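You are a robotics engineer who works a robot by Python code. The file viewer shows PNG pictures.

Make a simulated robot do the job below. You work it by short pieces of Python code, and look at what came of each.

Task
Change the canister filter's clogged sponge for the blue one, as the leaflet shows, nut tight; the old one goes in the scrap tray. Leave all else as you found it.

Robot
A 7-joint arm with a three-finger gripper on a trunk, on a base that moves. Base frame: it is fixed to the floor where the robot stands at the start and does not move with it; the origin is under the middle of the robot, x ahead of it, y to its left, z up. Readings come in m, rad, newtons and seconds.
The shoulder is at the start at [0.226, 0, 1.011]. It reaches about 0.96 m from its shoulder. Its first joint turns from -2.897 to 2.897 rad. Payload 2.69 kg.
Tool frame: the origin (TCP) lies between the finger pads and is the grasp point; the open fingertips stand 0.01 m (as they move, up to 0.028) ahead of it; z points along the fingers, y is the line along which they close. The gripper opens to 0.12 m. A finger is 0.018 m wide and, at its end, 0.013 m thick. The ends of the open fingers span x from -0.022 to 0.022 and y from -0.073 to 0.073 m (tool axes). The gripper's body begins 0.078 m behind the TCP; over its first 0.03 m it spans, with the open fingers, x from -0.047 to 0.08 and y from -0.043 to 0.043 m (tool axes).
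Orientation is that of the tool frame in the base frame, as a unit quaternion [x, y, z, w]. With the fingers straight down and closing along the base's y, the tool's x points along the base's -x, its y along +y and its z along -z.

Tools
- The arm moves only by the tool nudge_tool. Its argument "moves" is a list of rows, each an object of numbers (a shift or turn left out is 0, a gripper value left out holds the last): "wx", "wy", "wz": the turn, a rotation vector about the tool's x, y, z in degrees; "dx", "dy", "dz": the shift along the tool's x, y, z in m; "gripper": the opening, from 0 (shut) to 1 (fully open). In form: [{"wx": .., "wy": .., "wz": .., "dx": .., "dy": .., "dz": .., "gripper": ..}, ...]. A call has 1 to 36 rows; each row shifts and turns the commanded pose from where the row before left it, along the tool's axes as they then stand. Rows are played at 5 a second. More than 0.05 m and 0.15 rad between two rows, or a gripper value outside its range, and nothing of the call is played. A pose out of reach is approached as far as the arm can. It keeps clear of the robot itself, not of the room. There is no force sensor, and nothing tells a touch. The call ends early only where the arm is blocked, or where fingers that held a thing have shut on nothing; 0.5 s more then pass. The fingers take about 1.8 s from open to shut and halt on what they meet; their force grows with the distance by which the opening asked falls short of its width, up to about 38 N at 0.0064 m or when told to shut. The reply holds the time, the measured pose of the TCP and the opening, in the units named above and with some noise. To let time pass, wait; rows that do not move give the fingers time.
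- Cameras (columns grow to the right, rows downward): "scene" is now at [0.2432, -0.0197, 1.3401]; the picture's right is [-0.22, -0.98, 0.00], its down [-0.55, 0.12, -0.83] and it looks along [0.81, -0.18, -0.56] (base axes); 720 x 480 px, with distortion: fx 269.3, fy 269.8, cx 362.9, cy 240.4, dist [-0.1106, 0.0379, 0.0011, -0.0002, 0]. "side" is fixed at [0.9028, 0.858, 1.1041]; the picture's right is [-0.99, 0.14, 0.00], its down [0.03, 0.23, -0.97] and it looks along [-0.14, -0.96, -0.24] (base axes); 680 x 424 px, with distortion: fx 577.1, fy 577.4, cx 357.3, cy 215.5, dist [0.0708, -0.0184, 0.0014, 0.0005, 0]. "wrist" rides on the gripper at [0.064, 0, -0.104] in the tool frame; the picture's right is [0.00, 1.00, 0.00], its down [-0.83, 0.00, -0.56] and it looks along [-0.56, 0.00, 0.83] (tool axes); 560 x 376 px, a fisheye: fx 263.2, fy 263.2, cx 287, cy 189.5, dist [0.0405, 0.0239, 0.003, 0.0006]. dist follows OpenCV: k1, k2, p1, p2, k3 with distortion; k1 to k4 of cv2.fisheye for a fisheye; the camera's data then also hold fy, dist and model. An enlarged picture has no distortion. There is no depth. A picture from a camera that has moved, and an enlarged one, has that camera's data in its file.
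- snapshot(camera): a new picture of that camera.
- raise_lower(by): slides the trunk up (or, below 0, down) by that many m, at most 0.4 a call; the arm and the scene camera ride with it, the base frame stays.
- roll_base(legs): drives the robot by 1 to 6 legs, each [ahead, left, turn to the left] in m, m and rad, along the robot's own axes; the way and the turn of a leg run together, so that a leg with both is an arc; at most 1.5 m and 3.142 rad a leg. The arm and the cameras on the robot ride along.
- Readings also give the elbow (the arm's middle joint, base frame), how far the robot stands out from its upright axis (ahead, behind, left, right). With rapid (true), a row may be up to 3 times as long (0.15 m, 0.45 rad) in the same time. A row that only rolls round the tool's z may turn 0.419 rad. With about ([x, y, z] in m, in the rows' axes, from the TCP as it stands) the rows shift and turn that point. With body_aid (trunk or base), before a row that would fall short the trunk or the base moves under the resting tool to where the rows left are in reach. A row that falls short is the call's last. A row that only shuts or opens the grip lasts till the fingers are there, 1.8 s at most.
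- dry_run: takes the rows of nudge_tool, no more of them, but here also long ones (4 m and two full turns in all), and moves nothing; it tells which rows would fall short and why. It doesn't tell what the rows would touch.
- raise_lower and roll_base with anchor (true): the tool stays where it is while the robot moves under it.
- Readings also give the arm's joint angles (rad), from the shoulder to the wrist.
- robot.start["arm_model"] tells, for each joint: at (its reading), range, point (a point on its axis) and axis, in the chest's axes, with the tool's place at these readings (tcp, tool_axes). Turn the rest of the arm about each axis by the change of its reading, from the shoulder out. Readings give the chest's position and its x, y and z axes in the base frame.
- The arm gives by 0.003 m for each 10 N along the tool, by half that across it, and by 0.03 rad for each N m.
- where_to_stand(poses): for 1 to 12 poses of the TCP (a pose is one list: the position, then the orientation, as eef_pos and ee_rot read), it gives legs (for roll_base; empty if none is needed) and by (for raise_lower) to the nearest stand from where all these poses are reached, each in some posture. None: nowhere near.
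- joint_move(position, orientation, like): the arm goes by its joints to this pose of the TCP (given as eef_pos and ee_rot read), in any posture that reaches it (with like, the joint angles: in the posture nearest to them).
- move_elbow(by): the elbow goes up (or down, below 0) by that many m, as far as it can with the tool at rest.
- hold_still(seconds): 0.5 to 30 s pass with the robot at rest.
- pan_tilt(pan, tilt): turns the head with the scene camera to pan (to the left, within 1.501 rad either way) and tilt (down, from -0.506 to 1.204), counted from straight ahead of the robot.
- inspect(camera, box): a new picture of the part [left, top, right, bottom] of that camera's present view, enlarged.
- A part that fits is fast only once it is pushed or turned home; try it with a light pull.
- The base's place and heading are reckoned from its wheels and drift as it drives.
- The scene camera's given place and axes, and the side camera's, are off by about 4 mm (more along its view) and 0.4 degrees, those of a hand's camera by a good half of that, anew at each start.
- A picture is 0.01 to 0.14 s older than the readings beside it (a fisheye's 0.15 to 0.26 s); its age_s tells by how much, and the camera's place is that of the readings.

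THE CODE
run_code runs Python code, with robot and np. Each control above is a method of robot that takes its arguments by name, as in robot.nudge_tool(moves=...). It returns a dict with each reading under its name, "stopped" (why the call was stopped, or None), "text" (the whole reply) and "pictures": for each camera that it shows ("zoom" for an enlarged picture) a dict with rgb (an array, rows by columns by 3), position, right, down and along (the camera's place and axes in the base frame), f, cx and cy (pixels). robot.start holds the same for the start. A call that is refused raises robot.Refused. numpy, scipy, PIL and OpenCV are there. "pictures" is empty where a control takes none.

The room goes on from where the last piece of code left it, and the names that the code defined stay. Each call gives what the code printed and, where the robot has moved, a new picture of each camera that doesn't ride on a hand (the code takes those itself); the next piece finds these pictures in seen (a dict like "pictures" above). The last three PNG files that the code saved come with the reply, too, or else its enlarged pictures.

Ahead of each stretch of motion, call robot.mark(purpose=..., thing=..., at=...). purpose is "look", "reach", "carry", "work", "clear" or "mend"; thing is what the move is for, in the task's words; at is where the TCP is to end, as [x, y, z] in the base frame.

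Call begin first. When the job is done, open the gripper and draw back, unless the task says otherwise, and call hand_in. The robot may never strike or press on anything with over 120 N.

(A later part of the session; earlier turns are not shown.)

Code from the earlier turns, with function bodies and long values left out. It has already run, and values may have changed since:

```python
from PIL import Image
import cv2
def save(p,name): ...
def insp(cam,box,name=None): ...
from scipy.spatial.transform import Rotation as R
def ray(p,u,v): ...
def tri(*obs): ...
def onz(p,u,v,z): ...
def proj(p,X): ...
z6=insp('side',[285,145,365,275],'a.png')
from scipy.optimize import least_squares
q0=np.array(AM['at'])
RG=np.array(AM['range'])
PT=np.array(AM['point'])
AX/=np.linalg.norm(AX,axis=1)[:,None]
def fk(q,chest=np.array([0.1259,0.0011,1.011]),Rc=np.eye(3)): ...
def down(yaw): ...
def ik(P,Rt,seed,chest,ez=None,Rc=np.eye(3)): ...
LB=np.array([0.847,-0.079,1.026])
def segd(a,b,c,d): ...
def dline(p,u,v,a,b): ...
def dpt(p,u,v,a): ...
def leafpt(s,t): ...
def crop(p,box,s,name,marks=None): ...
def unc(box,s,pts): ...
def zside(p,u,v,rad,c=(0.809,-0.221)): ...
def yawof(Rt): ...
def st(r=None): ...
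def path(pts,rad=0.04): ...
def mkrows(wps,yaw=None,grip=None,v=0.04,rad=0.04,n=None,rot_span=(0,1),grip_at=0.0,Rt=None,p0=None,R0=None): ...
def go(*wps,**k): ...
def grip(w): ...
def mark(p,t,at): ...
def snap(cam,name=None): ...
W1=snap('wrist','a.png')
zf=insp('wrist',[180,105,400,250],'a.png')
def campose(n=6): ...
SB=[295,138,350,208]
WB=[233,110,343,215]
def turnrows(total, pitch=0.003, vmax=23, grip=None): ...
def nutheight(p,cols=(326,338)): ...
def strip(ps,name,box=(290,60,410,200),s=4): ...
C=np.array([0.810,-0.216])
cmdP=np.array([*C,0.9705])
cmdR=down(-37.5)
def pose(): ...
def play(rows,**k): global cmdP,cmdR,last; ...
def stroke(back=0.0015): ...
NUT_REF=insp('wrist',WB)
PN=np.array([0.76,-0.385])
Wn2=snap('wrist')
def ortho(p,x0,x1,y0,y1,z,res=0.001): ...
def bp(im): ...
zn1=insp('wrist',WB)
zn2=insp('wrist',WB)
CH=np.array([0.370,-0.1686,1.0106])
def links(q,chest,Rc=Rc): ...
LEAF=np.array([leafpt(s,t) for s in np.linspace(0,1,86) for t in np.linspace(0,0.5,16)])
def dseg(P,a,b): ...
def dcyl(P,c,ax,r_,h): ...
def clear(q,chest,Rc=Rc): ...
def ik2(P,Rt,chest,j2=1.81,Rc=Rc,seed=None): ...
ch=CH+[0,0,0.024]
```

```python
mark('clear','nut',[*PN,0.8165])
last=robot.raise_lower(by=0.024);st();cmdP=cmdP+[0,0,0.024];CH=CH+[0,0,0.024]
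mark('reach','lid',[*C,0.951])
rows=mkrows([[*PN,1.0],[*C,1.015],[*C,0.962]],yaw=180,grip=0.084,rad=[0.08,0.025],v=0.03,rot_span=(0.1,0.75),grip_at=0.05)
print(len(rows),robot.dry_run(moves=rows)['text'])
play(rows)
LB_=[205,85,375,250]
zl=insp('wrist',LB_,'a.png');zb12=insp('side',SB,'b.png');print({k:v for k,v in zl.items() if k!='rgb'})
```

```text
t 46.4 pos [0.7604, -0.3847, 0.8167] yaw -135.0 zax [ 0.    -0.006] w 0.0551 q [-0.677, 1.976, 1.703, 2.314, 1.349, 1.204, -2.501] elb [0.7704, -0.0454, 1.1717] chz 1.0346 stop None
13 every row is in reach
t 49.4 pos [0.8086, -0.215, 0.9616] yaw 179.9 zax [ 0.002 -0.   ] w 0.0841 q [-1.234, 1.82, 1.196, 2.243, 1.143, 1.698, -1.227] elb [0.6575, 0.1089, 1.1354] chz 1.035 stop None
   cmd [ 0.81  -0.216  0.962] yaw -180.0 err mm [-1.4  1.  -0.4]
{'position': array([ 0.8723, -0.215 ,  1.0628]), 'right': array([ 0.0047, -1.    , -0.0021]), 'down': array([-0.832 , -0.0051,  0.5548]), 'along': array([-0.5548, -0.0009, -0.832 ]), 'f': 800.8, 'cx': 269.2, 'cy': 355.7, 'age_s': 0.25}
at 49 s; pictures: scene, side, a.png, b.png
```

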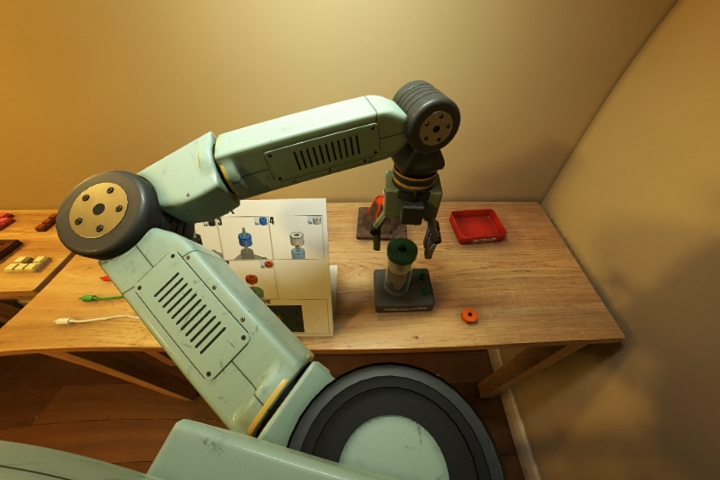

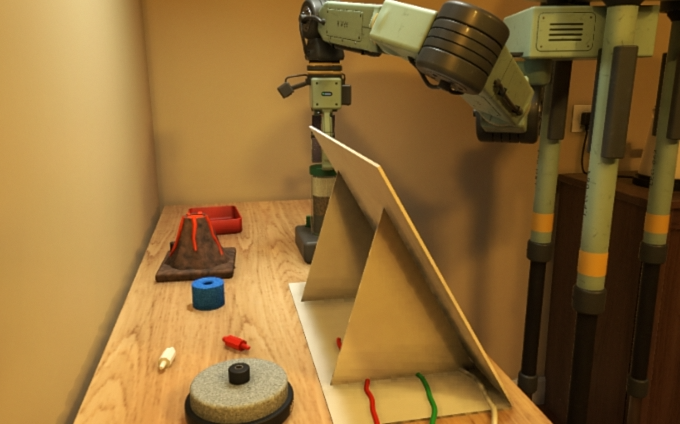

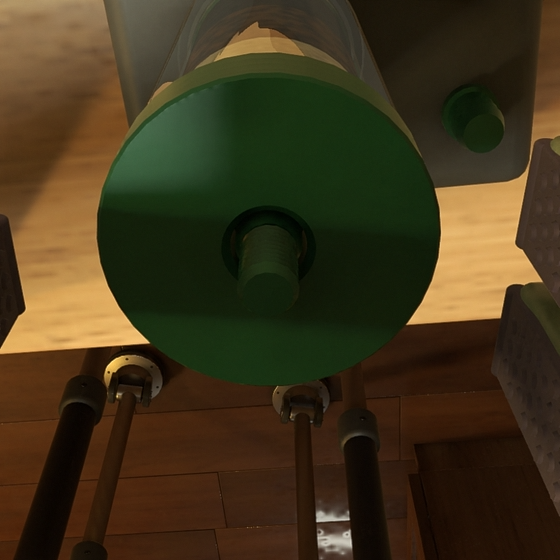

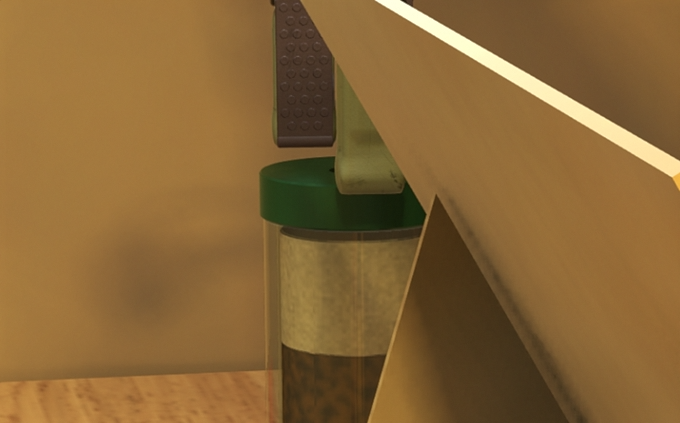

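```python
PC=np.array([0.064,0.0,-0.1035]);al=np.array([-0.5556,0,0.8315]);al/=np.linalg.norm(al)
def tool(p):
    q=dict(p);q['position']=PC.copy();q['along']=al;q['right']=np.array([0,1.,0]);q['down']=np.cross(al,q['right']);return q
def circ(p,uvs,z):
    P=np.array([onz(p,u,v,z) for u,v in uvs])[:,:2]
    s=least_squares(lambda a:np.linalg.norm(P-a[:2],axis=1)-a[2],[*P.mean(0),0.02],loss='soft_l1',f_scale=0.0003)
    return s.x,np.abs(s.fun).max()
nv=[(188,170),(336,170),(434,266),(428,386),(330,460),(202,460),(103,386),(94,266)]
for z in (0.009,0.0105,0.012): print('nut in hand',z,circ(tool(NUT_REF),nv,z+0.001))
print('thumb',onz(tool(NUT_REF),115,175,0.028),'finger',onz(tool(NUT_REF),428,53,0.028))
for u,v in [(268,394),(286,535),(817,280),(798,437),(788,500),(773,626)]: print(onz(tool(zf),u/2-.25,v/2-.25,0.0275))
print('lid',circ(tool(zl),[(98,215),(104,270),(135,330),(200,375),(270,387),(340,373),(400,330),(434,268),(440,220),(268,73)],0.962-0.936))
print('lid hole',onz(tool(zl),269.5,248,0.026),'rod tip',onz(tool(zl),268.5,296,0.962-0.952))
```

```text
nut in hand 0.009 (array([-0.0005, -0.001 ,  0.0181]), np.float64(0.0003142297675697778))
nut in hand 0.0105 (array([-0.0014, -0.001 ,  0.0184]), np.float64(0.0003189885148811994))
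nut in hand 0.012 (array([-0.0022, -0.0011,  0.0186]), np.float64(0.00032376495853509574))
thumb [ 0.0081 -0.0174  0.028 ] finger [0.0216 0.0158 0.028 ]
[ 0.0079 -0.0313  0.0275]
[-0.0105 -0.0314  0.0275]
[0.021  0.0295 0.0275]
[0.0026 0.0296 0.0275]
[-0.0057  0.0293  0.0275]
[-0.0239  0.0294  0.0275]
lid (array([ 0.0004, -0.0002,  0.0304]), np.float64(0.0003219642635470636))
lid hole [0.0006 0.0001 0.026 ] rod tip [-0.0002 -0.0001  0.01  ]
at 49 s; pictures: none, as the robot has not moved
```

```python
PC=np.array([0.0653,0.0009,-0.1035])
C=np.array([0.8112,-0.2168])
go([*C,0.9515],n=3)
grip(0.0)
LID0=insp('wrist',LB_);zb13=insp('side',SB)
PL=np.array([0.845,-0.41])
mark('carry','lid',[*PL,0.79])
go([*C,1.0],v=0.01)
LID1=insp('wrist',LB_);zb14=insp('side',SB)
Image.fromarray(np.hstack([LID0['rgb'],LID1['rgb']])).save('a.png')
strip([zb13,zb14],'b.png',box=(230,0,450,300),s=3)
insp('scene',[365,195,445,315],'c.png');
```

```text
t 50.4 pos [0.8093, -0.2173, 0.951] yaw 179.9 zax [ 0.002 -0.   ] w 0.0841 q [-1.23, 1.81, 1.22, 2.253, 1.164, 1.682, -1.232] elb [0.6593, 0.1088, 1.1317] chz 1.035 stop None
   cmd [ 0.8112 -0.2168  0.9515] yaw -180.0 err mm [-1.9 -0.5 -0.5]
t 51.8 pos [0.811, -0.2154, 0.9509] yaw 179.9 zax [ 0.002 -0.   ] w 0.0586 q [-1.23, 1.81, 1.218, 2.25, 1.164, 1.682, -1.23] elb [0.6593, 0.1088, 1.1317] chz 1.0349 stop None
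   cmd [ 0.8112 -0.2168  0.9515] yaw -180.0 err mm [-0.2  1.4 -0.6]
t 53.1 pos [0.8108, -0.2163, 0.999] yaw 179.9 zax [ 0.002 -0.   ] w 0.0586 q [-1.222, 1.871, 1.121, 2.176, 1.065, 1.745, -1.213] elb [0.6587, 0.1024, 1.1572] chz 1.0349 stop None
   cmd [ 0.8112 -0.2168  1.    ] yaw -180.0 err mm [-0.4  0.5 -1. ]
at 53 s; pictures: scene, side, a.png, b.png, c.png
```

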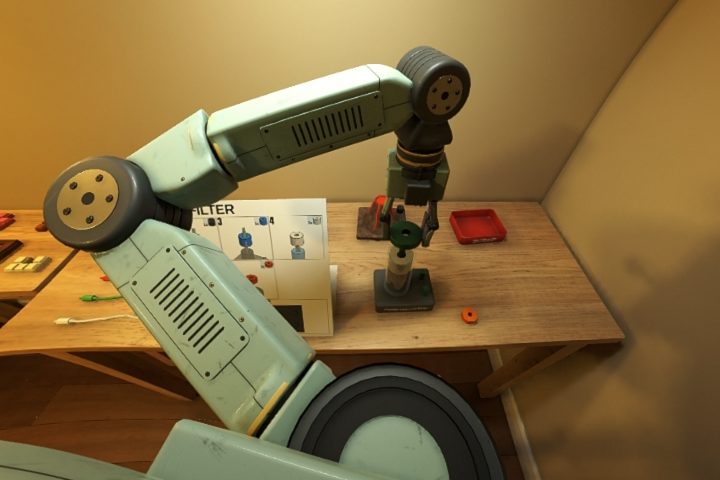

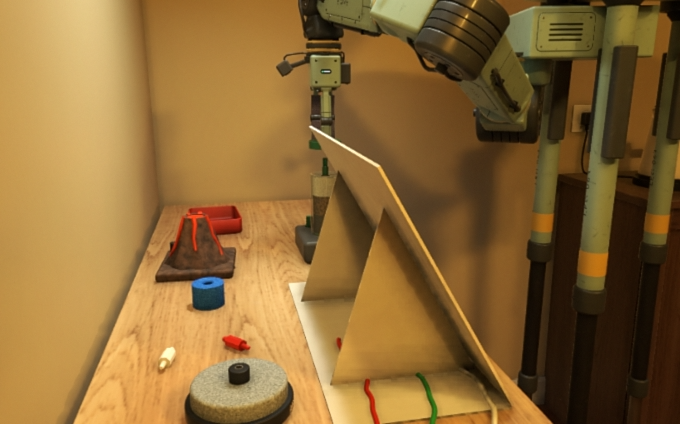

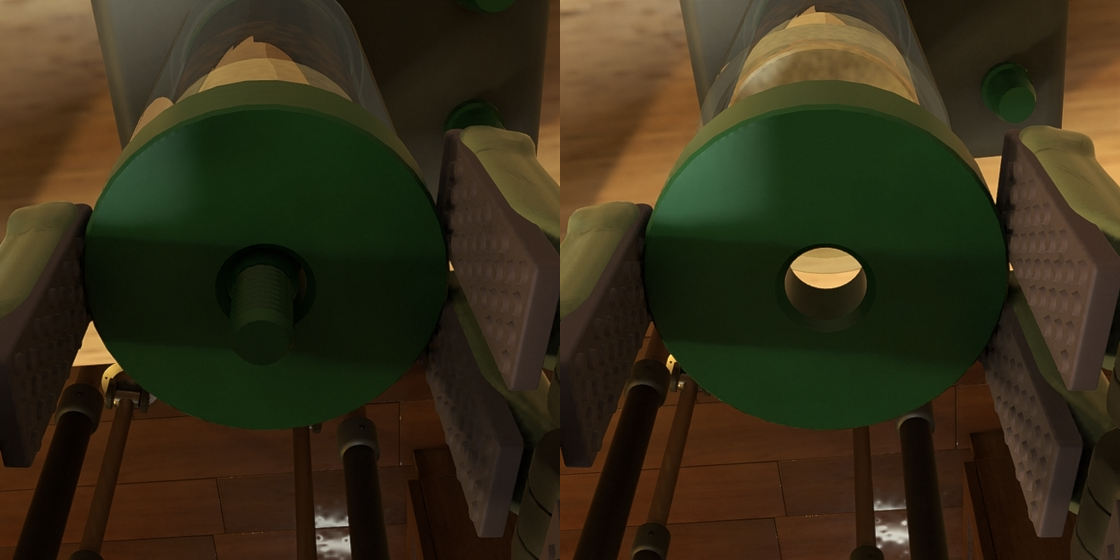

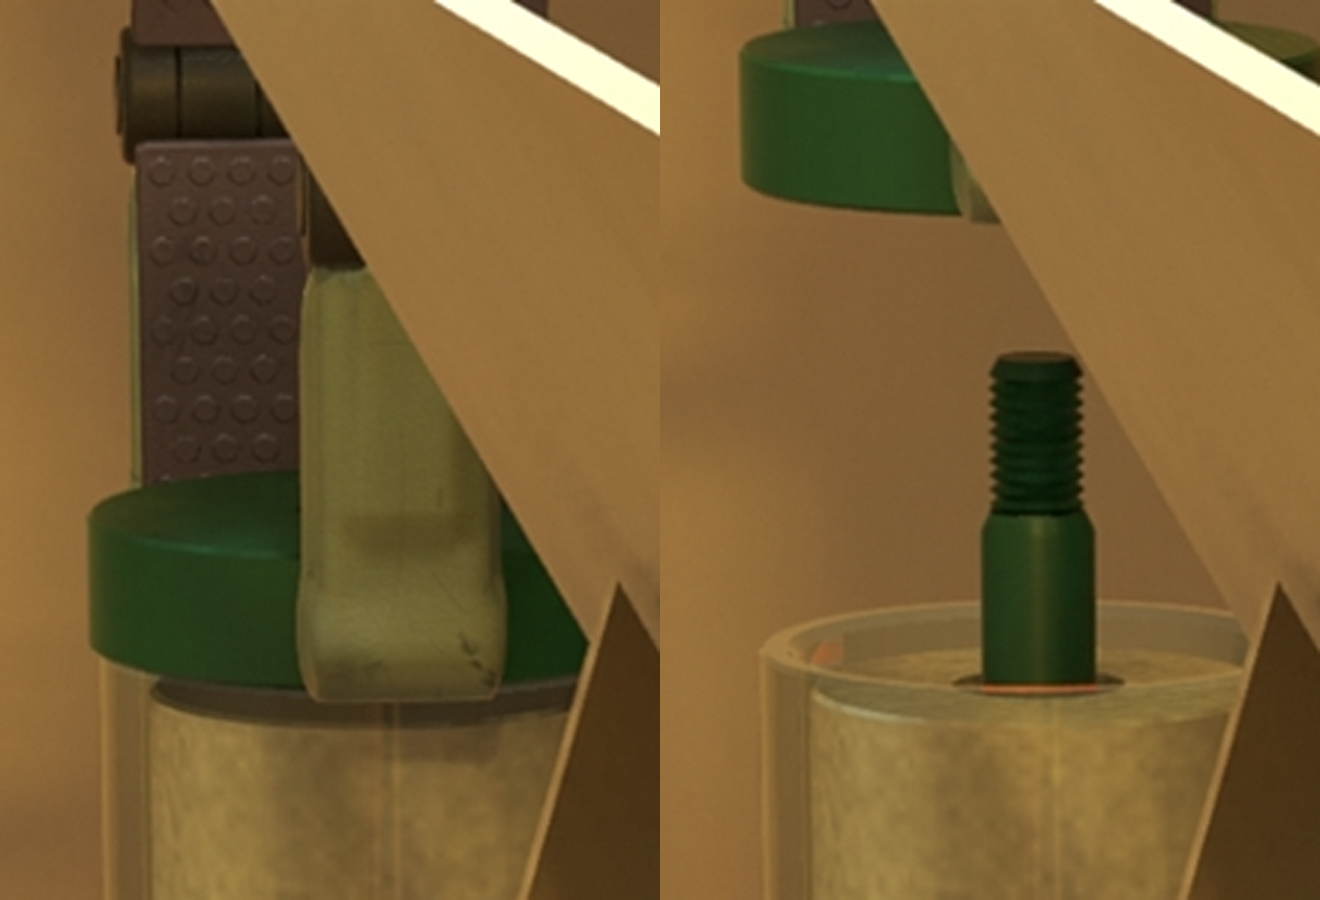

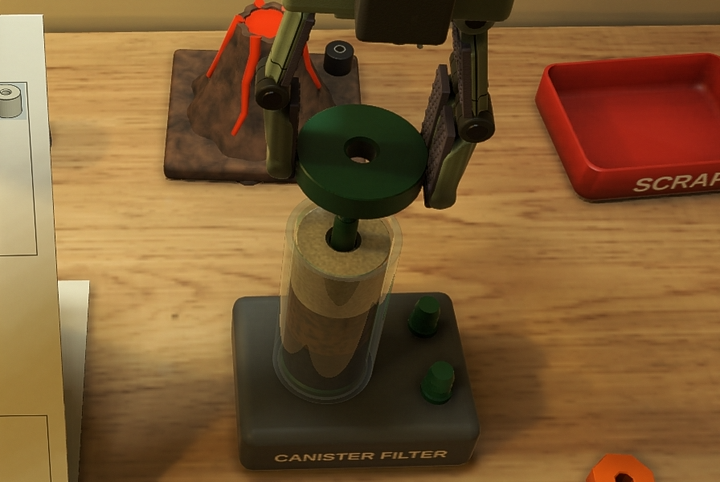

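```python
mark('carry','lid',[*PL,0.7885])
go([*PL,0.99],[*PL,0.7885],rad=0.11,v=0.026)
LID2=insp('wrist',LB_)
mark('clear','lid',[*PL,0.7885])
grip(0.08)
LID3=insp('wrist',LB_)
Image.fromarray(np.hstack([LID2['rgb'],LID3['rgb']])).save('a.png')
C=np.array([0.811,-0.2164])
mark('reach','clear tube',[*C,0.916])
go([*PL,0.995],[*C,1.01],[*C,0.916],rad=[0.09,0.03],v=0.03)
zt=insp('wrist',LB_,'b.png');zb15=insp('side',SB,'c.png')
```

```text
t 56.2 pos [0.8455, -0.4105, 0.788] yaw -180.0 zax [ 0.    -0.002] w 0.0586 q [-0.607, 1.691, 1.684, 2.033, 1.511, 1.414, -1.56] elb [0.8065, -0.0546, 1.0752] chz 1.0364 stop None
   cmd [ 0.845  -0.41    0.7885] yaw -180.0 err mm [ 0.5 -0.5 -0.5]
t 57.0 pos [0.8455, -0.4105, 0.7879] yaw -180.0 zax [ 0.    -0.002] w 0.0795 q [-0.607, 1.693, 1.684, 2.033, 1.513, 1.414, -1.56] elb [0.8046, -0.0533, 1.0771] chz 1.0364 stop None
   cmd [ 0.845  -0.41    0.7885] yaw -180.0 err mm [ 0.5 -0.5 -0.6]
t 60.6 pos [0.8105, -0.2144, 0.9157] yaw -180.0 zax [ 0.    -0.002] w 0.0795 q [-1.234, 1.773, 1.299, 2.29, 1.241, 1.635, -1.239] elb [0.6599, 0.1125, 1.1152] chz 1.0339 stop None
   cmd [ 0.811  -0.2164  0.916 ] yaw -180.0 err mm [-0.5  2.  -0.3]
at 61 s; pictures: scene, side, a.png, b.png, c.png
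```

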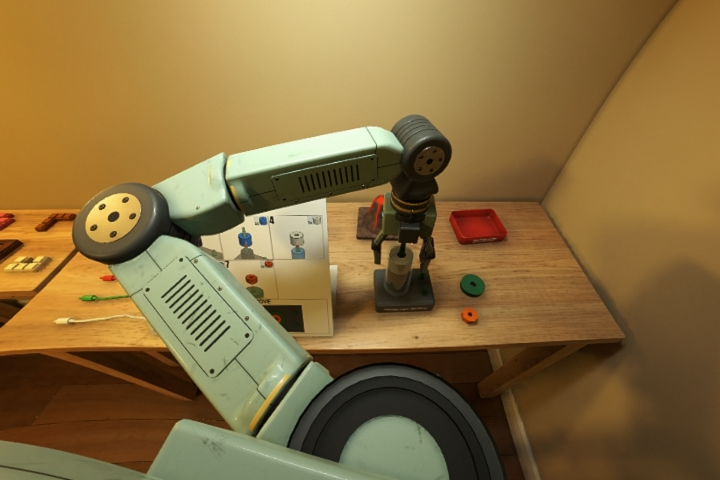

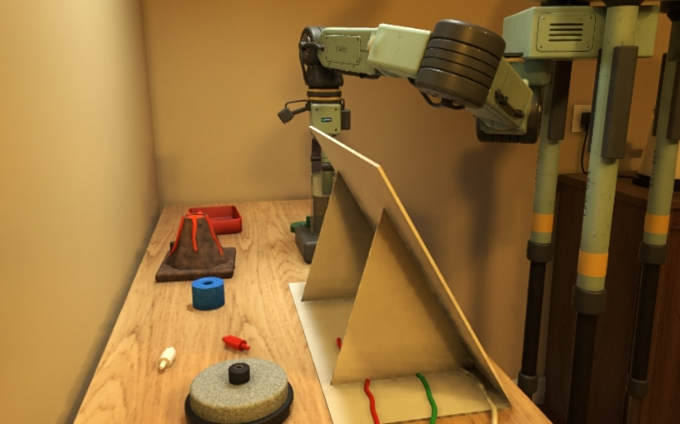

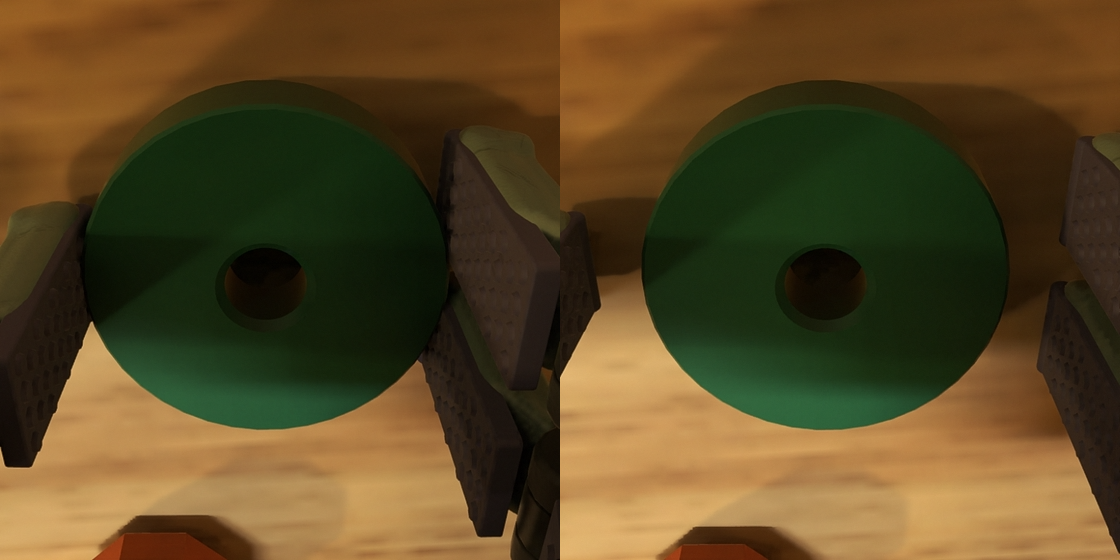

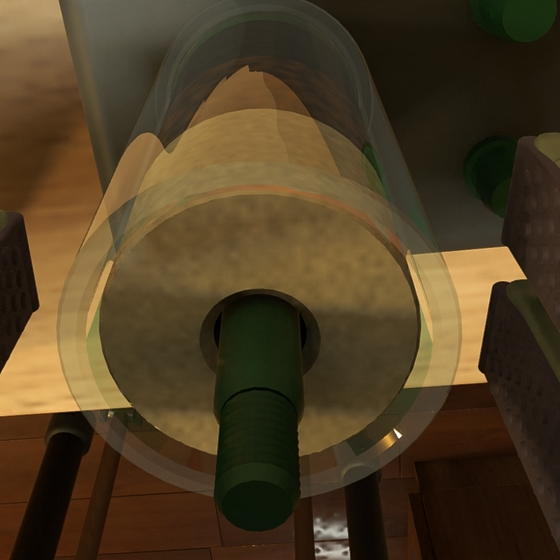

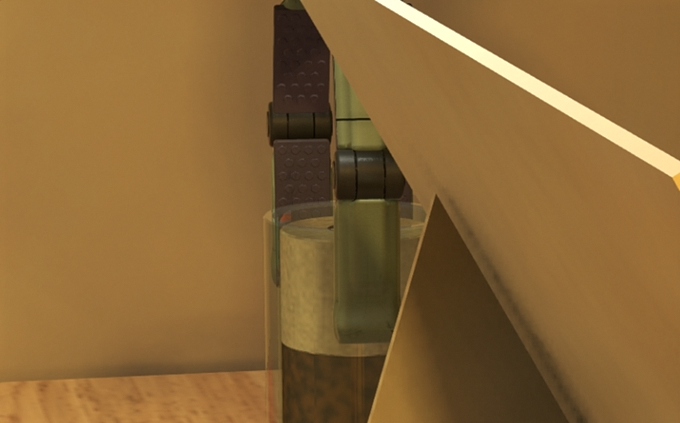

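```python
print('clearance at lid place',clear([-0.607,1.691,1.684,2.033,1.511,1.414,-1.56],CH+[0,0,0.002]))
z6b=insp('side',[285,145,365,275])
d=np.abs(z6b['rgb'].astype(int)-z6['rgb'].astype(int)).clip(0,63).astype(np.uint8)*4
Image.fromarray(d).save('a.png')
def jac(q,chest,Rc=Rc):
    p,a=links(q,chest,Rc);t,Rq,_=fk(q,chest,Rc)
    return np.vstack([np.cross(a,t-p).T,a.T]),t,Rq
def sim(q,rows,chest,Rc=Rc,k=0.0,m=0.33,kc=0.0,Wt=np.ones(7),qh=None):
    q=np.array(q,float);_,P,Rq=jac(q,chest,Rc);Rt=R.from_matrix(Rq);out=[]
    for r_ in rows:
        for sub in range(2):
            P=P+Rt.apply([r_.get('dx',0),r_.get('dy',0),r_.get('dz',0)])/2
            Rt=Rt*R.from_rotvec(np.radians([r_.get('wx',0),r_.get('wy',0),r_.get('wz',0)])/2)
            for it in range(2):
                J,t,Rq=jac(q,chest,Rc)
                e=np.r_[P-t,R.from_matrix(Rt.as_matrix()@Rq.T).as_rotvec()]
                Jp=np.diag(Wt)@np.linalg.pinv(J*Wt)
                dq=Jp@e
                if it==0:
                    g=k*(np.maximum(0,m-(q-RG[:,0]))-np.maximum(0,m-(RG[:,1]-q)))+kc*((RG.mean(1) if qh is None else qh)-q)
                    dq+=(np.eye(7)-Jp@J)@g
                q=q+dq
        out.append(q.copy())
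    return np.array(out)
C0=[0.81,-0.216];CH0=CH-[0,0,0.024]
cases=[
([-1.222,1.871,1.121,2.176,1.065,1.745,-1.213],mkrows([[*PL,0.99],[*PL,0.7885]],rad=0.11,v=0.026,p0=np.array([*C,1.0]),R0=down(180)),CH,[-0.607,1.691,1.684,2.033,1.511,1.414,-1.56]),
([-0.607,1.691,1.684,2.033,1.511,1.414,-1.56],mkrows([[*PL,0.995],[*C,1.01],[*C,0.916]],rad=[0.09,0.03],v=0.03,p0=np.array([*PL,0.7885]),R0=down(180)),CH,[-1.234,1.773,1.299,2.29,1.241,1.635,-1.239]),
([-1.297,2.018,1.164,2.169,0.979,1.62,-2.829],mkrows([[*C0,1.02],[*PN,1.0],[*PN,0.803]],yaw=225,rad=[0.025,0.09],v=0.028,rot_span=(0.1,0.75),p0=np.array([*C0,0.981]),R0=down(277.5)),CH0,[-0.702,1.806,1.587,2.314,1.408,1.396,-2.527]),
([-0.675,2.077,1.719,2.314,1.274,1.131,-2.466],[dict(dz=0.0035)]*3,CH0,[-0.679,1.976,1.702,2.314,1.347,1.204,-2.501]),
([-0.677,1.976,1.703,2.314,1.349,1.204,-2.501],mkrows([[*PN,1.0],[*C0,1.015],[*C0,0.962]],yaw=180,rad=[0.08,0.025],v=0.03,rot_span=(0.1,0.75),p0=np.array([*PN,0.8165]),R0=down(225)),CH,[-1.234,1.82,1.196,2.243,1.143,1.698,-1.227]),
([-1.23,1.81,1.218,2.25,1.164,1.682,-1.23],[dict(dz=-0.0097)]*5,CH,[-1.222,1.871,1.121,2.176,1.065,1.745,-1.213]),
([-1.196,1.906,1.052,2.107,1.004,1.808,2.238],mkrows([[*C0,0.995],[*C0,0.967]],v=0.014,p0=np.array([0.8114,-0.2215,1.015]),R0=down(-18)),CH0,[-1.216,1.836,1.129,2.192,1.091,1.754,2.225]),
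([-1.216,1.836,1.129,2.194,1.091,1.752,2.217],[dict(wz=-a) for a in (6,12,18,20,20,14)],CH0,[-1.272,1.95,1.171,2.192,1.033,1.648,0.716]),
([-1.272,1.95,1.171,2.192,1.033,1.648,0.716],turnrows(-205),CH0,[-1.293,2.0,1.185,2.189,1.002,1.607,-2.841]),
([-1.293,2.0,1.185,2.189,1.002,1.607,-2.841],turnrows(315,0),CH0,[-1.194,1.791,1.096,2.185,1.103,1.81,2.555]),
(list(q0),mkrows([[0.78,-0.256,1.045],[0.811,-0.222,1.015]],yaw=-18,v=0.035,p0=np.array([0.5805,-0.4784,1.0388]),R0=down(-8.4)),CH0,[-1.196,1.906,1.052,2.107,1.004,1.808,2.238]),
]
print('obs ',np.array([c[3][1] for c in cases]))
print('pinv',np.array([sim(c[0],c[1],c[2])[-1][1] for c in cases]).round(3))
def res(a): return [sim(c[0],c[1],c[2],k=a[0],m=a[1],kc=a[2])[-1][1]-c[3][1] for c in cases]
s=least_squares(res,[0.2,0.35,0.0],max_nfev=8);print(s.x,np.round(s.fun,3));PAR=s.x
```

```text
clearance at lid place [0.0544 0.     0.008 ]
obs  [1.691 1.773 1.806 1.976 1.82  1.871 1.836 1.95  2.    1.791 1.906]
pinv [1.77  1.697 1.878 2.065 1.76  1.865 1.842 2.155 2.857 1.23  1.475]
[1.062  0.2606 0.0168] [ 0.054 -0.006 -0.019 -0.065 -0.007  0.018 -0.     0.009 -0.006 -0.022
  0.01 ]
at 61 s; pictures: a.png
```

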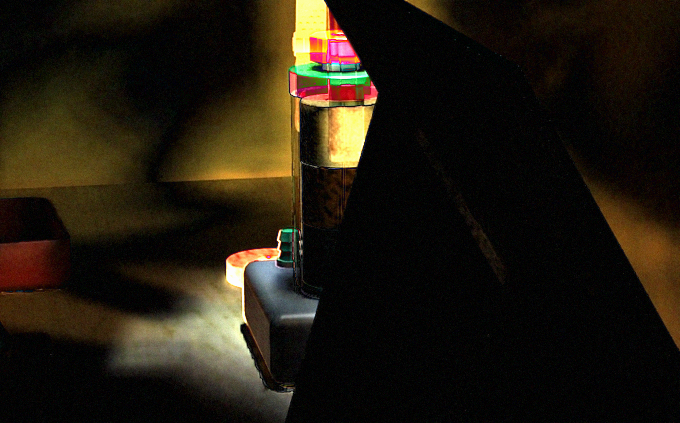

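```python
MID=RG.mean(1);HALF=(RG[:,1]-RG[:,0])/2
def sim(q,rows,chest,g,Rc=Rc):
    q=np.array(q,float);_,P,Rq=jac(q,chest,Rc);Rt=R.from_matrix(Rq);out=[]
    for r_ in rows:
        P=P+Rt.apply([r_.get('dx',0),r_.get('dy',0),r_.get('dz',0)])
        Rt=Rt*R.from_rotvec(np.radians([r_.get('wx',0),r_.get('wy',0),r_.get('wz',0)]))
        for it in range(4):
            J,t,Rq=jac(q,chest,Rc)
            e=np.r_[P-t,R.from_matrix(Rt.as_matrix()@Rq.T).as_rotvec()]
            Jp=np.linalg.pinv(J);dq=Jp@e
            if it<3: dq+=(np.eye(7)-Jp@J)@g(q)
            q=q+dq
        out.append(q.copy())
    return np.array(out)
import time
forms={
 'pow':(lambda a:(lambda q:-a[0]*np.sign(q-MID)*np.abs((q-MID)/HALF)**a[1]),[0.1,4]),
 'pow/half':(lambda a:(lambda q:-a[0]*np.sign(q-MID)*np.abs((q-MID)/HALF)**a[1]/HALF),[0.2,4]),
 'pow*half^':(lambda a:(lambda q:-a[0]*np.sign(q-MID)*np.abs((q-MID)/HALF)**a[1]*HALF**a[2]),[0.1,4,0]),
 'dead':(lambda a:(lambda q:-a[0]*np.sign(q-MID)*np.maximum(0,np.abs((q-MID)/HALF)-a[1])*HALF**a[2]),[0.1,0.6,0]),
}
FIT={}
for n,(f,x0) in forms.items():
    t=time.time()
    s=least_squares(lambda a:[sim(c[0],c[1],c[2],f(a))[-1][1]-c[3][1] for c in cases],x0,max_nfev=7,x_scale=[0.05,1,1][:len(x0)])
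    FIT[n]=s.x;print(n,s.x,np.round(s.fun,3),round(time.time()-t))
```

```text
pow [ 0.4757 24.4912] [ 0.034 -0.004 -0.033 -0.039 -0.009  0.022  0.05   0.048  0.034 -0.004
  0.027] 5
pow/half [ 0.9277 25.1553] [ 0.029 -0.011 -0.056 -0.046 -0.016  0.018  0.045  0.042  0.015 -0.009
  0.021] 5
pow*half^ [ 0.5626 23.9243 -0.3682] [ 0.031 -0.005 -0.042 -0.042 -0.011  0.021  0.048  0.046  0.026 -0.006
  0.024] 4
dead [ 1.0111  0.8476 -0.2519] [ 0.035 -0.004 -0.049 -0.049 -0.005  0.02   0.061  0.036  0.03  -0.002
  0.035] 4
at 61 s; pictures: none, as the robot has not moved
```

```python
for bx,by,h in [(0.247,-0.149,-0.148),(0.247,-0.149,-0.55),(0.247,-0.149,-0.62),(0.27,-0.20,-0.55),(0.29,-0.22,-0.6),(0.3,-0.25,-0.6)]:
    Rn=R.from_euler('z',h+0.0026).as_matrix();ch=np.array([bx,by,0])+Rn@np.array([0.1244,-0.0015,1.0346])
    p,_,pp=fk(np.array(last['joint angles']),ch,Rn)
    print((bx,by,h),'tcp',p[:2],'shoulder',pp[1][:2],'to corner',np.linalg.norm(pp[1][:2]-LB[:2]).round(3))
    for P in [(0.76,-0.385,0.79),(0.845,-0.41,0.79),(0.93,-0.36,0.8),(0.78,-0.49,0.87),(0.87,-0.5,0.8),(1.02,-0.46,0.81)]:
        o=[]
        for j2 in (1.6,1.7,1.8):
            q=ik2(np.array(P),down(180),ch,j2,Rn);o.append(clear(q,ch,Rn).min().round(3))
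        print('  ',P,q.round(2),np.array(o))
    for j2 in (1.9,2.0,2.1):
        q=ik2(np.array((1.008,0.006,0.80)),down(180),ch,j2,Rn);print('   blue',q.round(2),clear(q,ch,Rn).round(3))
```

```text
(0.247, -0.149, -0.148) tcp [ 0.8099 -0.2165] shoulder [ 0.4688 -0.183 ] to corner 0.392
   (0.76, -0.385, 0.79) [-0.68  1.8   1.7   2.31  1.49  1.32 -1.76] [-0.013  0.     0.032]
   (0.845, -0.41, 0.79) [-0.6   1.8   1.74  2.03  1.44  1.32 -1.54] [-0.023  0.     0.027]
   (0.93, -0.36, 0.8) [-0.68  1.8   1.75  1.83  1.39  1.34 -1.26] [-0.023  0.     0.029]
   (0.78, -0.49, 0.87) [-0.4   1.8   1.52  2.02  1.34  1.51 -1.77] [0.015 0.012 0.041]
   (0.87, -0.5, 0.8) [-0.34  1.8   1.76  1.77  1.38  1.34 -1.53] [0.012 0.013 0.045]
   (1.02, -0.46, 0.81) [-0.3   1.8   1.85  1.29  1.27  1.37 -1.08] [0.025 0.023 0.05 ]
   blue [-1.18  1.9   1.94  1.52  1.2   1.24 -0.36] [0.189 0.13  0.028]
   blue [-1.13  2.    2.07  1.52  1.07  1.14 -0.31] [0.201 0.144 0.043]
   blue [-1.06  2.1   2.23  1.52  0.91  1.04 -0.23] [0.213 0.161 0.056]
(0.247, -0.149, -0.55) tcp [ 0.7386 -0.4313] shoulder [ 0.4378 -0.2671] to corner 0.45
   (0.76, -0.385, 0.79) [-1.35  1.8   1.7   2.35  1.49  1.32 -1.52] [0.055 0.07  0.087]
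   (0.845, -0.41, 0.79) [-1.22  1.8   1.74  2.06  1.44  1.32 -1.35] [0.028 0.045 0.068]
   (0.93, -0.36, 0.8) [-1.24  1.8   1.75  1.81  1.39  1.34 -1.07] [0.018 0.034 0.057]
   (0.78, -0.49, 0.87) [-1.05  1.8   1.5   2.12  1.34  1.51 -1.61] [0.03  0.04  0.064]
   (0.87, -0.5, 0.8) [-0.96  1.8   1.75  1.85  1.39  1.34 -1.4 ] [0.033 0.044 0.064]
   (1.02, -0.46, 0.81) [-0.86  1.8   1.85  1.31  1.27  1.37 -0.94] [0.058 0.063 0.08 ]
   blue [-1.51  1.9   2.08  1.21  1.06  1.24 -0.07] [0.208 0.151 0.023]
   blue [-1.44  2.    2.29  1.21  0.85  1.14  0.01] [0.215 0.163 0.038]
   blue [-1.31  2.1   2.57  1.21  0.57  1.05  0.13] [0.22  0.176 0.052]
(0.247, -0.149, -0.62) tcp [ 0.7177 -0.465 ] shoulder [ 0.4291 -0.2801] to corner 0.464
   (0.76, -0.385, 0.79) [-1.46  1.8   1.7   2.34  1.49  1.32 -1.47] [0.068 0.083 0.099]
   (0.845, -0.41, 0.79) [-1.31  1.8   1.74  2.04  1.44  1.32 -1.31] [0.04  0.056 0.078]
   (0.93, -0.36, 0.8) [-1.33  1.8   1.76  1.78  1.38  1.34 -1.03] [0.029 0.043 0.064]
   (0.78, -0.49, 0.87) [-1.16  1.8   1.5   2.12  1.34  1.51 -1.57] [0.038 0.051 0.073]
   (0.87, -0.5, 0.8) [-1.05  1.8   1.75  1.84  1.39  1.34 -1.36] [0.042 0.054 0.073]
   (1.02, -0.46, 0.81) [-0.94  1.8   1.85  1.29  1.27  1.37 -0.91] [0.069 0.074 0.09 ]
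   blue [-1.55  1.9   2.14  1.13  1.    1.24 -0.01] [0.209 0.153 0.023]
   blue [-1.46  2.    2.37  1.13  0.77  1.14  0.08] [0.215 0.165 0.038]
   blue [-1.37  2.06  2.57  1.13  0.58  1.08  0.16] [0.217 0.172 0.047]
(0.27, -0.2, -0.55) tcp [ 0.7616 -0.4823] shoulder [ 0.4608 -0.3181] to corner 0.454
   (0.76, -0.385, 0.79) [-1.54  1.8   1.69  2.46  1.51  1.32 -1.45] [0.074 0.088 0.103]
   (0.845, -0.41, 0.79) [-1.38  1.8   1.72  2.18  1.46  1.32 -1.31] [0.04  0.056 0.077]
   (0.93, -0.36, 0.8) [-1.4   1.8   1.73  1.92  1.41  1.34 -1.03] [0.029 0.043 0.064]
   (0.78, -0.49, 0.87) [-1.21  1.8   1.46  2.27  1.33  1.51 -1.6 ] [0.03  0.043 0.067]
   (0.87, -0.5, 0.8) [-1.11  1.8   1.72  2.    1.42  1.34 -1.4 ] [0.033 0.043 0.064]
   (1.02, -0.46, 0.81) [-1.02  1.8   1.8   1.49  1.32  1.37 -0.97] [0.053 0.058 0.075]
   blue [-1.59  1.9   2.1   1.19  1.04  1.24  0.03] [0.208 0.154 0.023]
   blue [-1.51  2.    2.31  1.19  0.83  1.14  0.11] [0.213 0.165 0.038]
   blue [-1.39  2.09  2.57  1.19  0.57  1.06  0.23] [0.215 0.174 0.051]
(0.29, -0.22, -0.6) tcp [ 0.7669 -0.5265] shoulder [ 0.4747 -0.3475] to corner 0.459
   (0.76, -0.385, 0.79) [-1.71  1.8   1.68  2.52  1.52  1.32 -1.39] [0.09  0.103 0.117]
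   (0.845, -0.41, 0.79) [-1.53  1.8   1.71  2.24  1.48  1.32 -1.28] [0.05  0.065 0.084]
   (0.93, -0.36, 0.8) [-1.54  1.8   1.72  1.97  1.42  1.34 -1.  ] [0.038 0.051 0.07 ]
   (0.78, -0.49, 0.87) [-1.37  1.8   1.44  2.34  1.32  1.5  -1.58] [0.034 0.048 0.072]
   (0.87, -0.5, 0.8) [-1.26  1.8   1.71  2.09  1.43  1.34 -1.39] [0.035 0.046 0.066]
   (1.02, -0.46, 0.81) [-1.16  1.8   1.78  1.58  1.34  1.37 -0.97] [0.053 0.059 0.075]
   blue [-1.67  1.9   2.11  1.17  1.03  1.24  0.09] [0.206 0.154 0.023]
   blue [-1.59  2.    2.33  1.17  0.81  1.14  0.18] [0.21  0.164 0.038]
   blue [-1.49  2.08  2.57  1.17  0.58  1.07  0.28] [0.213 0.171 0.051]
(0.3, -0.25, -0.6) tcp [ 0.7769 -0.5565] shoulder [ 0.4847 -0.3775] to corner 0.469
   (0.76, -0.385, 0.79) [-1.83  1.8   1.68  2.56  1.53  1.32 -1.3 ] [0.11  0.123 0.136]
   (0.845, -0.41, 0.79) [-1.63  1.8   1.71  2.29  1.48  1.32 -1.23] [0.065 0.08  0.097]
   (0.93, -0.36, 0.8) [-1.62  1.8   1.72  2.01  1.42  1.34 -0.95] [0.05  0.063 0.08 ]
   (0.78, -0.49, 0.87) [-1.47  1.8   1.42  2.41  1.31  1.5  -1.54] [0.043 0.06  0.083]
   (0.87, -0.5, 0.8) [-1.35  1.8   1.69  2.15  1.44  1.34 -1.37] [0.042 0.054 0.072]
   (1.02, -0.46, 0.81) [-1.25  1.8   1.76  1.64  1.35  1.37 -0.95] [0.059 0.065 0.08 ]
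   blue [-1.69  1.9   2.15  1.11  0.99  1.24  0.18] [0.203 0.153 0.023]
   blue [-1.6   2.    2.39  1.11  0.75  1.14  0.27] [0.207 0.162 0.039]
   blue [-1.52  2.05  2.57  1.11  0.58  1.09  0.34] [0.21  0.165 0.048]
at 61 s; pictures: none, as the robot has not moved
```

```python
print('tube',circ(tool(zt),[(57,340),(70,405),(130,465),(205,493),(330,487),(400,452),(452,390),(461,335),(262,185)],0.916-0.922))
print('white',circ(tool(zt),[(99,320),(115,385),(170,440),(350,437),(405,380),(419,320),(260,194)],0.916-0.918))
print('rod tip',onz(tool(zt),254,504,0.916-0.952))
mark('reach','clear tube',[*C,0.916])
play([dict(dy=-0.0007,gripper=0.07/0.12),dict(gripper=0.052/0.12)])
TUBE0=insp('wrist',LB_)
PT_=np.array([0.775,-0.495])
mark('carry','clear tube',[*PT_,0.873])
CT=cmdP[:2].copy()
go([*CT,1.082],v=0.016)
TUBE1=insp('wrist',LB_)
Image.fromarray(np.hstack([TUBE0['rgb'],TUBE1['rgb']])).save('a.png')
zb16=insp('side',[285,125,365,255],'b.png');zs6=insp('scene',[365,170,445,315],'c.png')
```

```text
tube (array([ 0.    , -0.0008,  0.0292]), np.float64(0.0027242974435811237))
white (array([-0.0001, -0.0007,  0.0238]), np.float64(0.0003004833883346325))
rod tip [-0.0004 -0.0009 -0.036 ]
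t 62.4 pos [0.8103, -0.2155, 0.9156] yaw -180.0 zax [ 0.    -0.002] w 0.0568 q [-1.237, 1.772, 1.297, 2.29, 1.239, 1.635, -1.237] elb [0.6605, 0.1088, 1.1144] chz 1.0339 stop None
   cmd [ 0.811  -0.2157  0.916 ] yaw -180.0 err mm [-0.7  0.2 -0.4]
t 64.9 pos [0.8102, -0.2163, 1.082] yaw -180.0 zax [ 0.    -0.002] w 0.0568 q [-1.206, 1.967, 0.986, 2.018, 0.934, 1.866, -1.178] elb [0.6532, 0.0855, 1.1884] chz 1.034 stop None
   cmd [ 0.811  -0.2157  1.082 ] yaw -180.0 err mm [-0.8 -0.6  0. ]
at 65 s; pictures: scene, side, a.png, b.png, c.png
```

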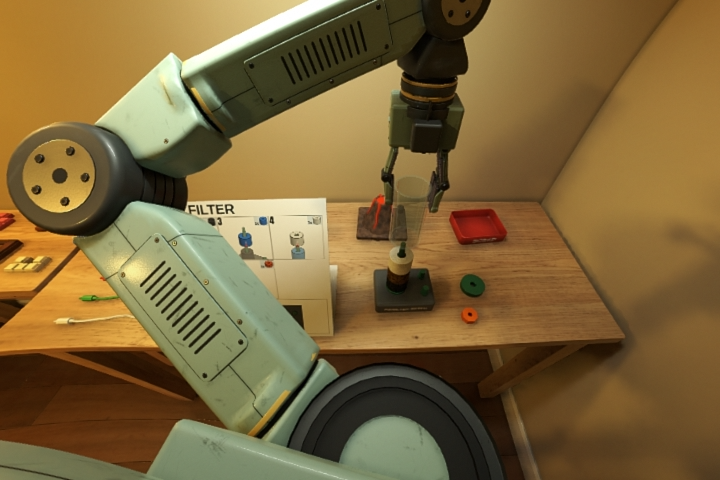

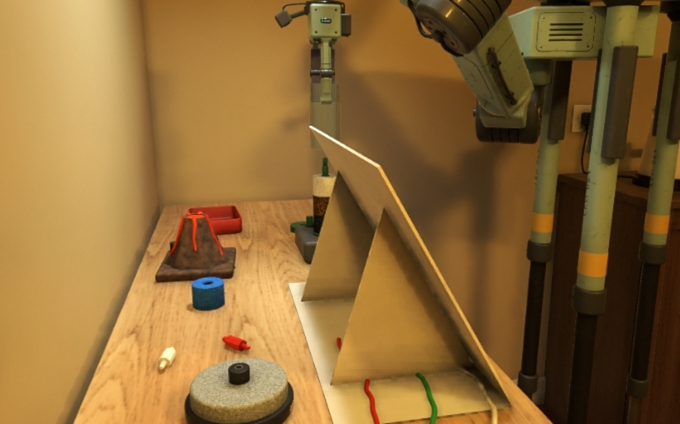

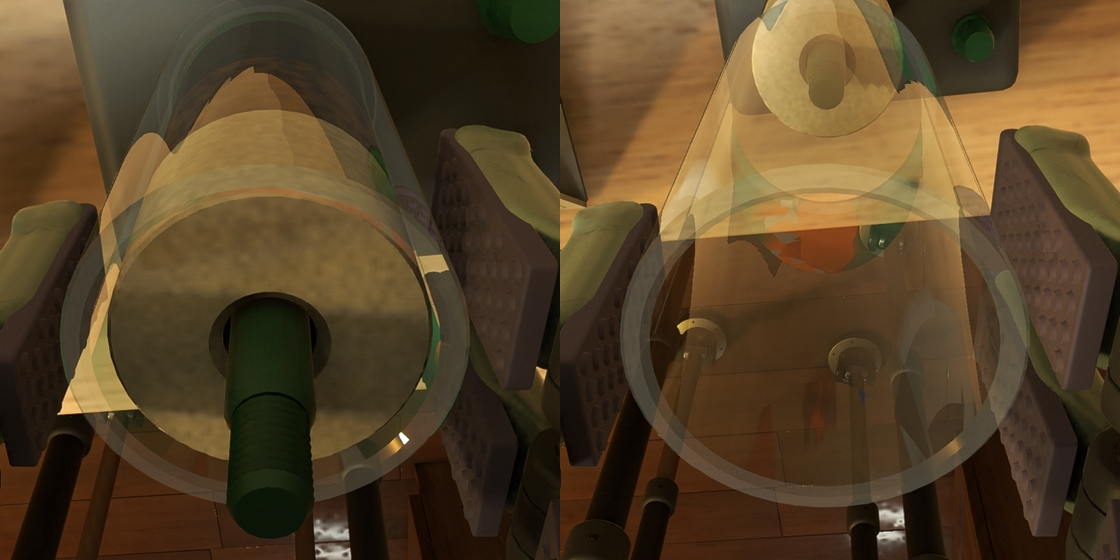

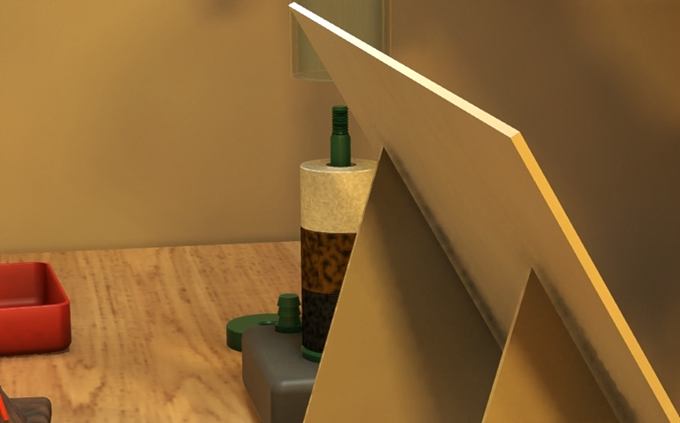

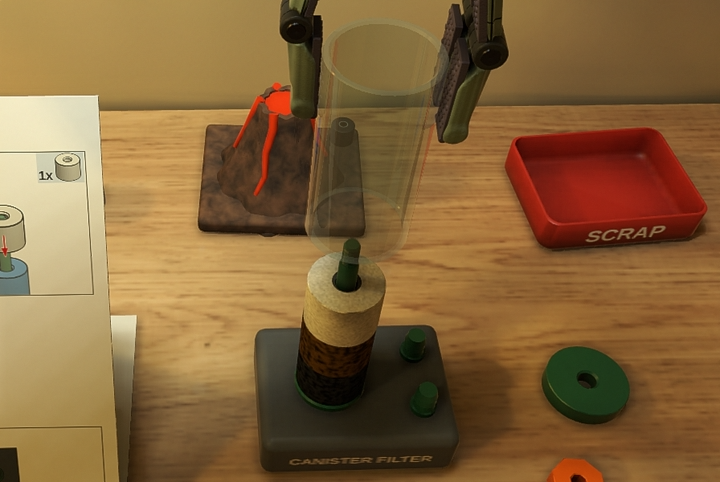

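```python
tb=zside(zb16,325,81,0.028,C);print('tube bottom',tb,1.082-tb)
mark('carry','clear tube',[*PT_,0.873])
b0=np.array(last['robot x, y, heading'])
last=robot.roll_base(legs=[[0,0,-0.47]]);st();b1=np.array(last['robot x, y, heading']);print(b0,b1,last['chest axes'],last['chest position'])
Rd=R.from_euler('z',b1[2]-b0[2])
cmdP=np.array([*b1[:2],0])+Rd.apply(cmdP-np.array([*b0[:2],0]));cmdR=Rd*cmdR
print(cmdP,yawof(cmdR))
Rc=np.array(last['chest axes']).T;CH=np.array(last['chest position'])
snap('wrist','a.png');
```

```text
tube bottom 0.9706102568273429 0.11138974317265715
t 66.8 pos [0.7223, -0.4581, 1.0816] yaw 153.8 zax [-0.001 -0.004] w 0.0568 q [-1.204, 1.969, 0.986, 2.016, 0.934, 1.864, -1.178] elb [0.7161, -0.1198, 1.1906] chz 1.0345 stop None
[ 0.2471 -0.1491 -0.148 ] [ 0.2474 -0.1487 -0.605 ] [[0.8228, -0.5683, 0.0], [0.5683, 0.8228, -0.0002], [0.0001, 0.0001, 1.0]] [0.3487, -0.2214, 1.0345]
[ 0.724  -0.4573  1.082 ] 153.8158287625214
at 67 s; pictures: scene, side, a.png
```

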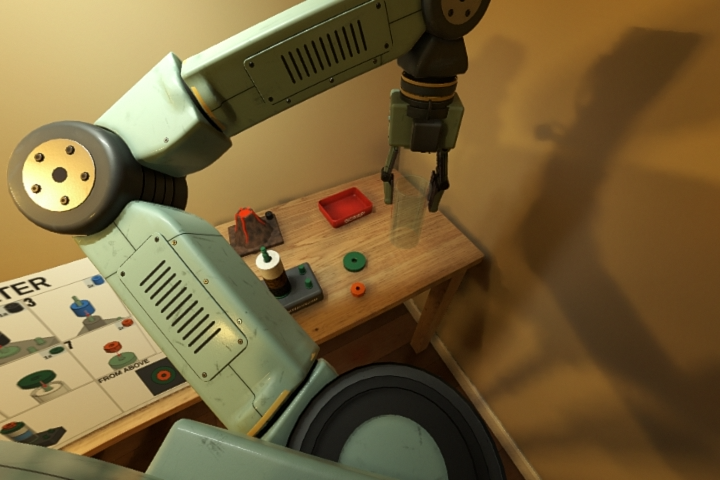

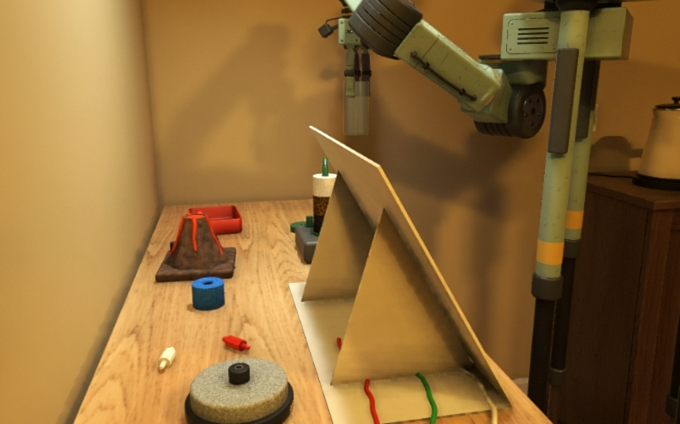

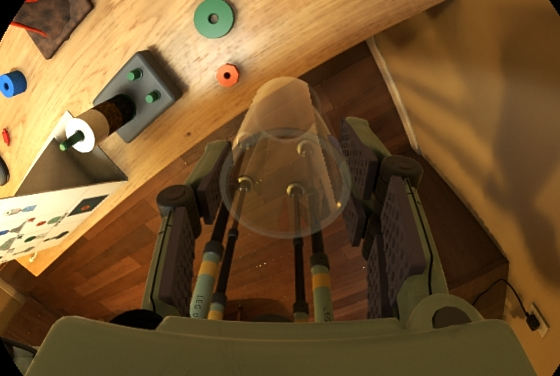

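```python
def cam(p):
    q=tool(p)
    q['position']=cmdP+cmdR.apply(q['position'])
    for k in ('right','down','along'): q[k]=cmdR.apply(q[k])
    return q
cmdP=cmdP+[-0.001,-0.0003,0];Y=yawof(cmdR)
Wt=cam(snap('wrist'))
print('nut',onz(Wt,227,75.5,0.779),'lid',onz(Wt,213.5,19,0.773),'rod',onz(Wt,63,147,0.952),'blue',onz(Wt,6.5,86,0.796))
PT_=np.array([0.77,-0.49])
go([*PT_,0.96],[*PT_,0.8706],rad=0.06,v=0.019)
print(clear(last['joint angles'],CH,Rc))
TUBE2=insp('wrist',LB_)
insp('scene',[335,245,435,325],'b.png')
Image.fromarray(np.hstack([TUBE1['rgb'],TUBE2['rgb']])).save('a.png')
```

```text
nut [ 0.7651 -0.3775  0.779 ] lid [ 0.85   -0.4014  0.773 ] rod [ 0.8135 -0.2059  0.952 ] blue [1.008  0.0123 0.796 ]
t 69.4 pos [0.7695, -0.4937, 0.8715] yaw 153.8 zax [-0.    -0.002] w 0.0568 q [-1.129, 1.73, 1.454, 2.145, 1.375, 1.58, -1.173] elb [0.7544, -0.1302, 1.0974] chz 1.0345 stop None
   cmd [ 0.77   -0.49    0.8706] yaw 153.8 err mm [-0.5 -3.7  0.9]
[0.1107 0.0545 0.088 ]
at 69 s; pictures: scene, side, b.png, a.png
```

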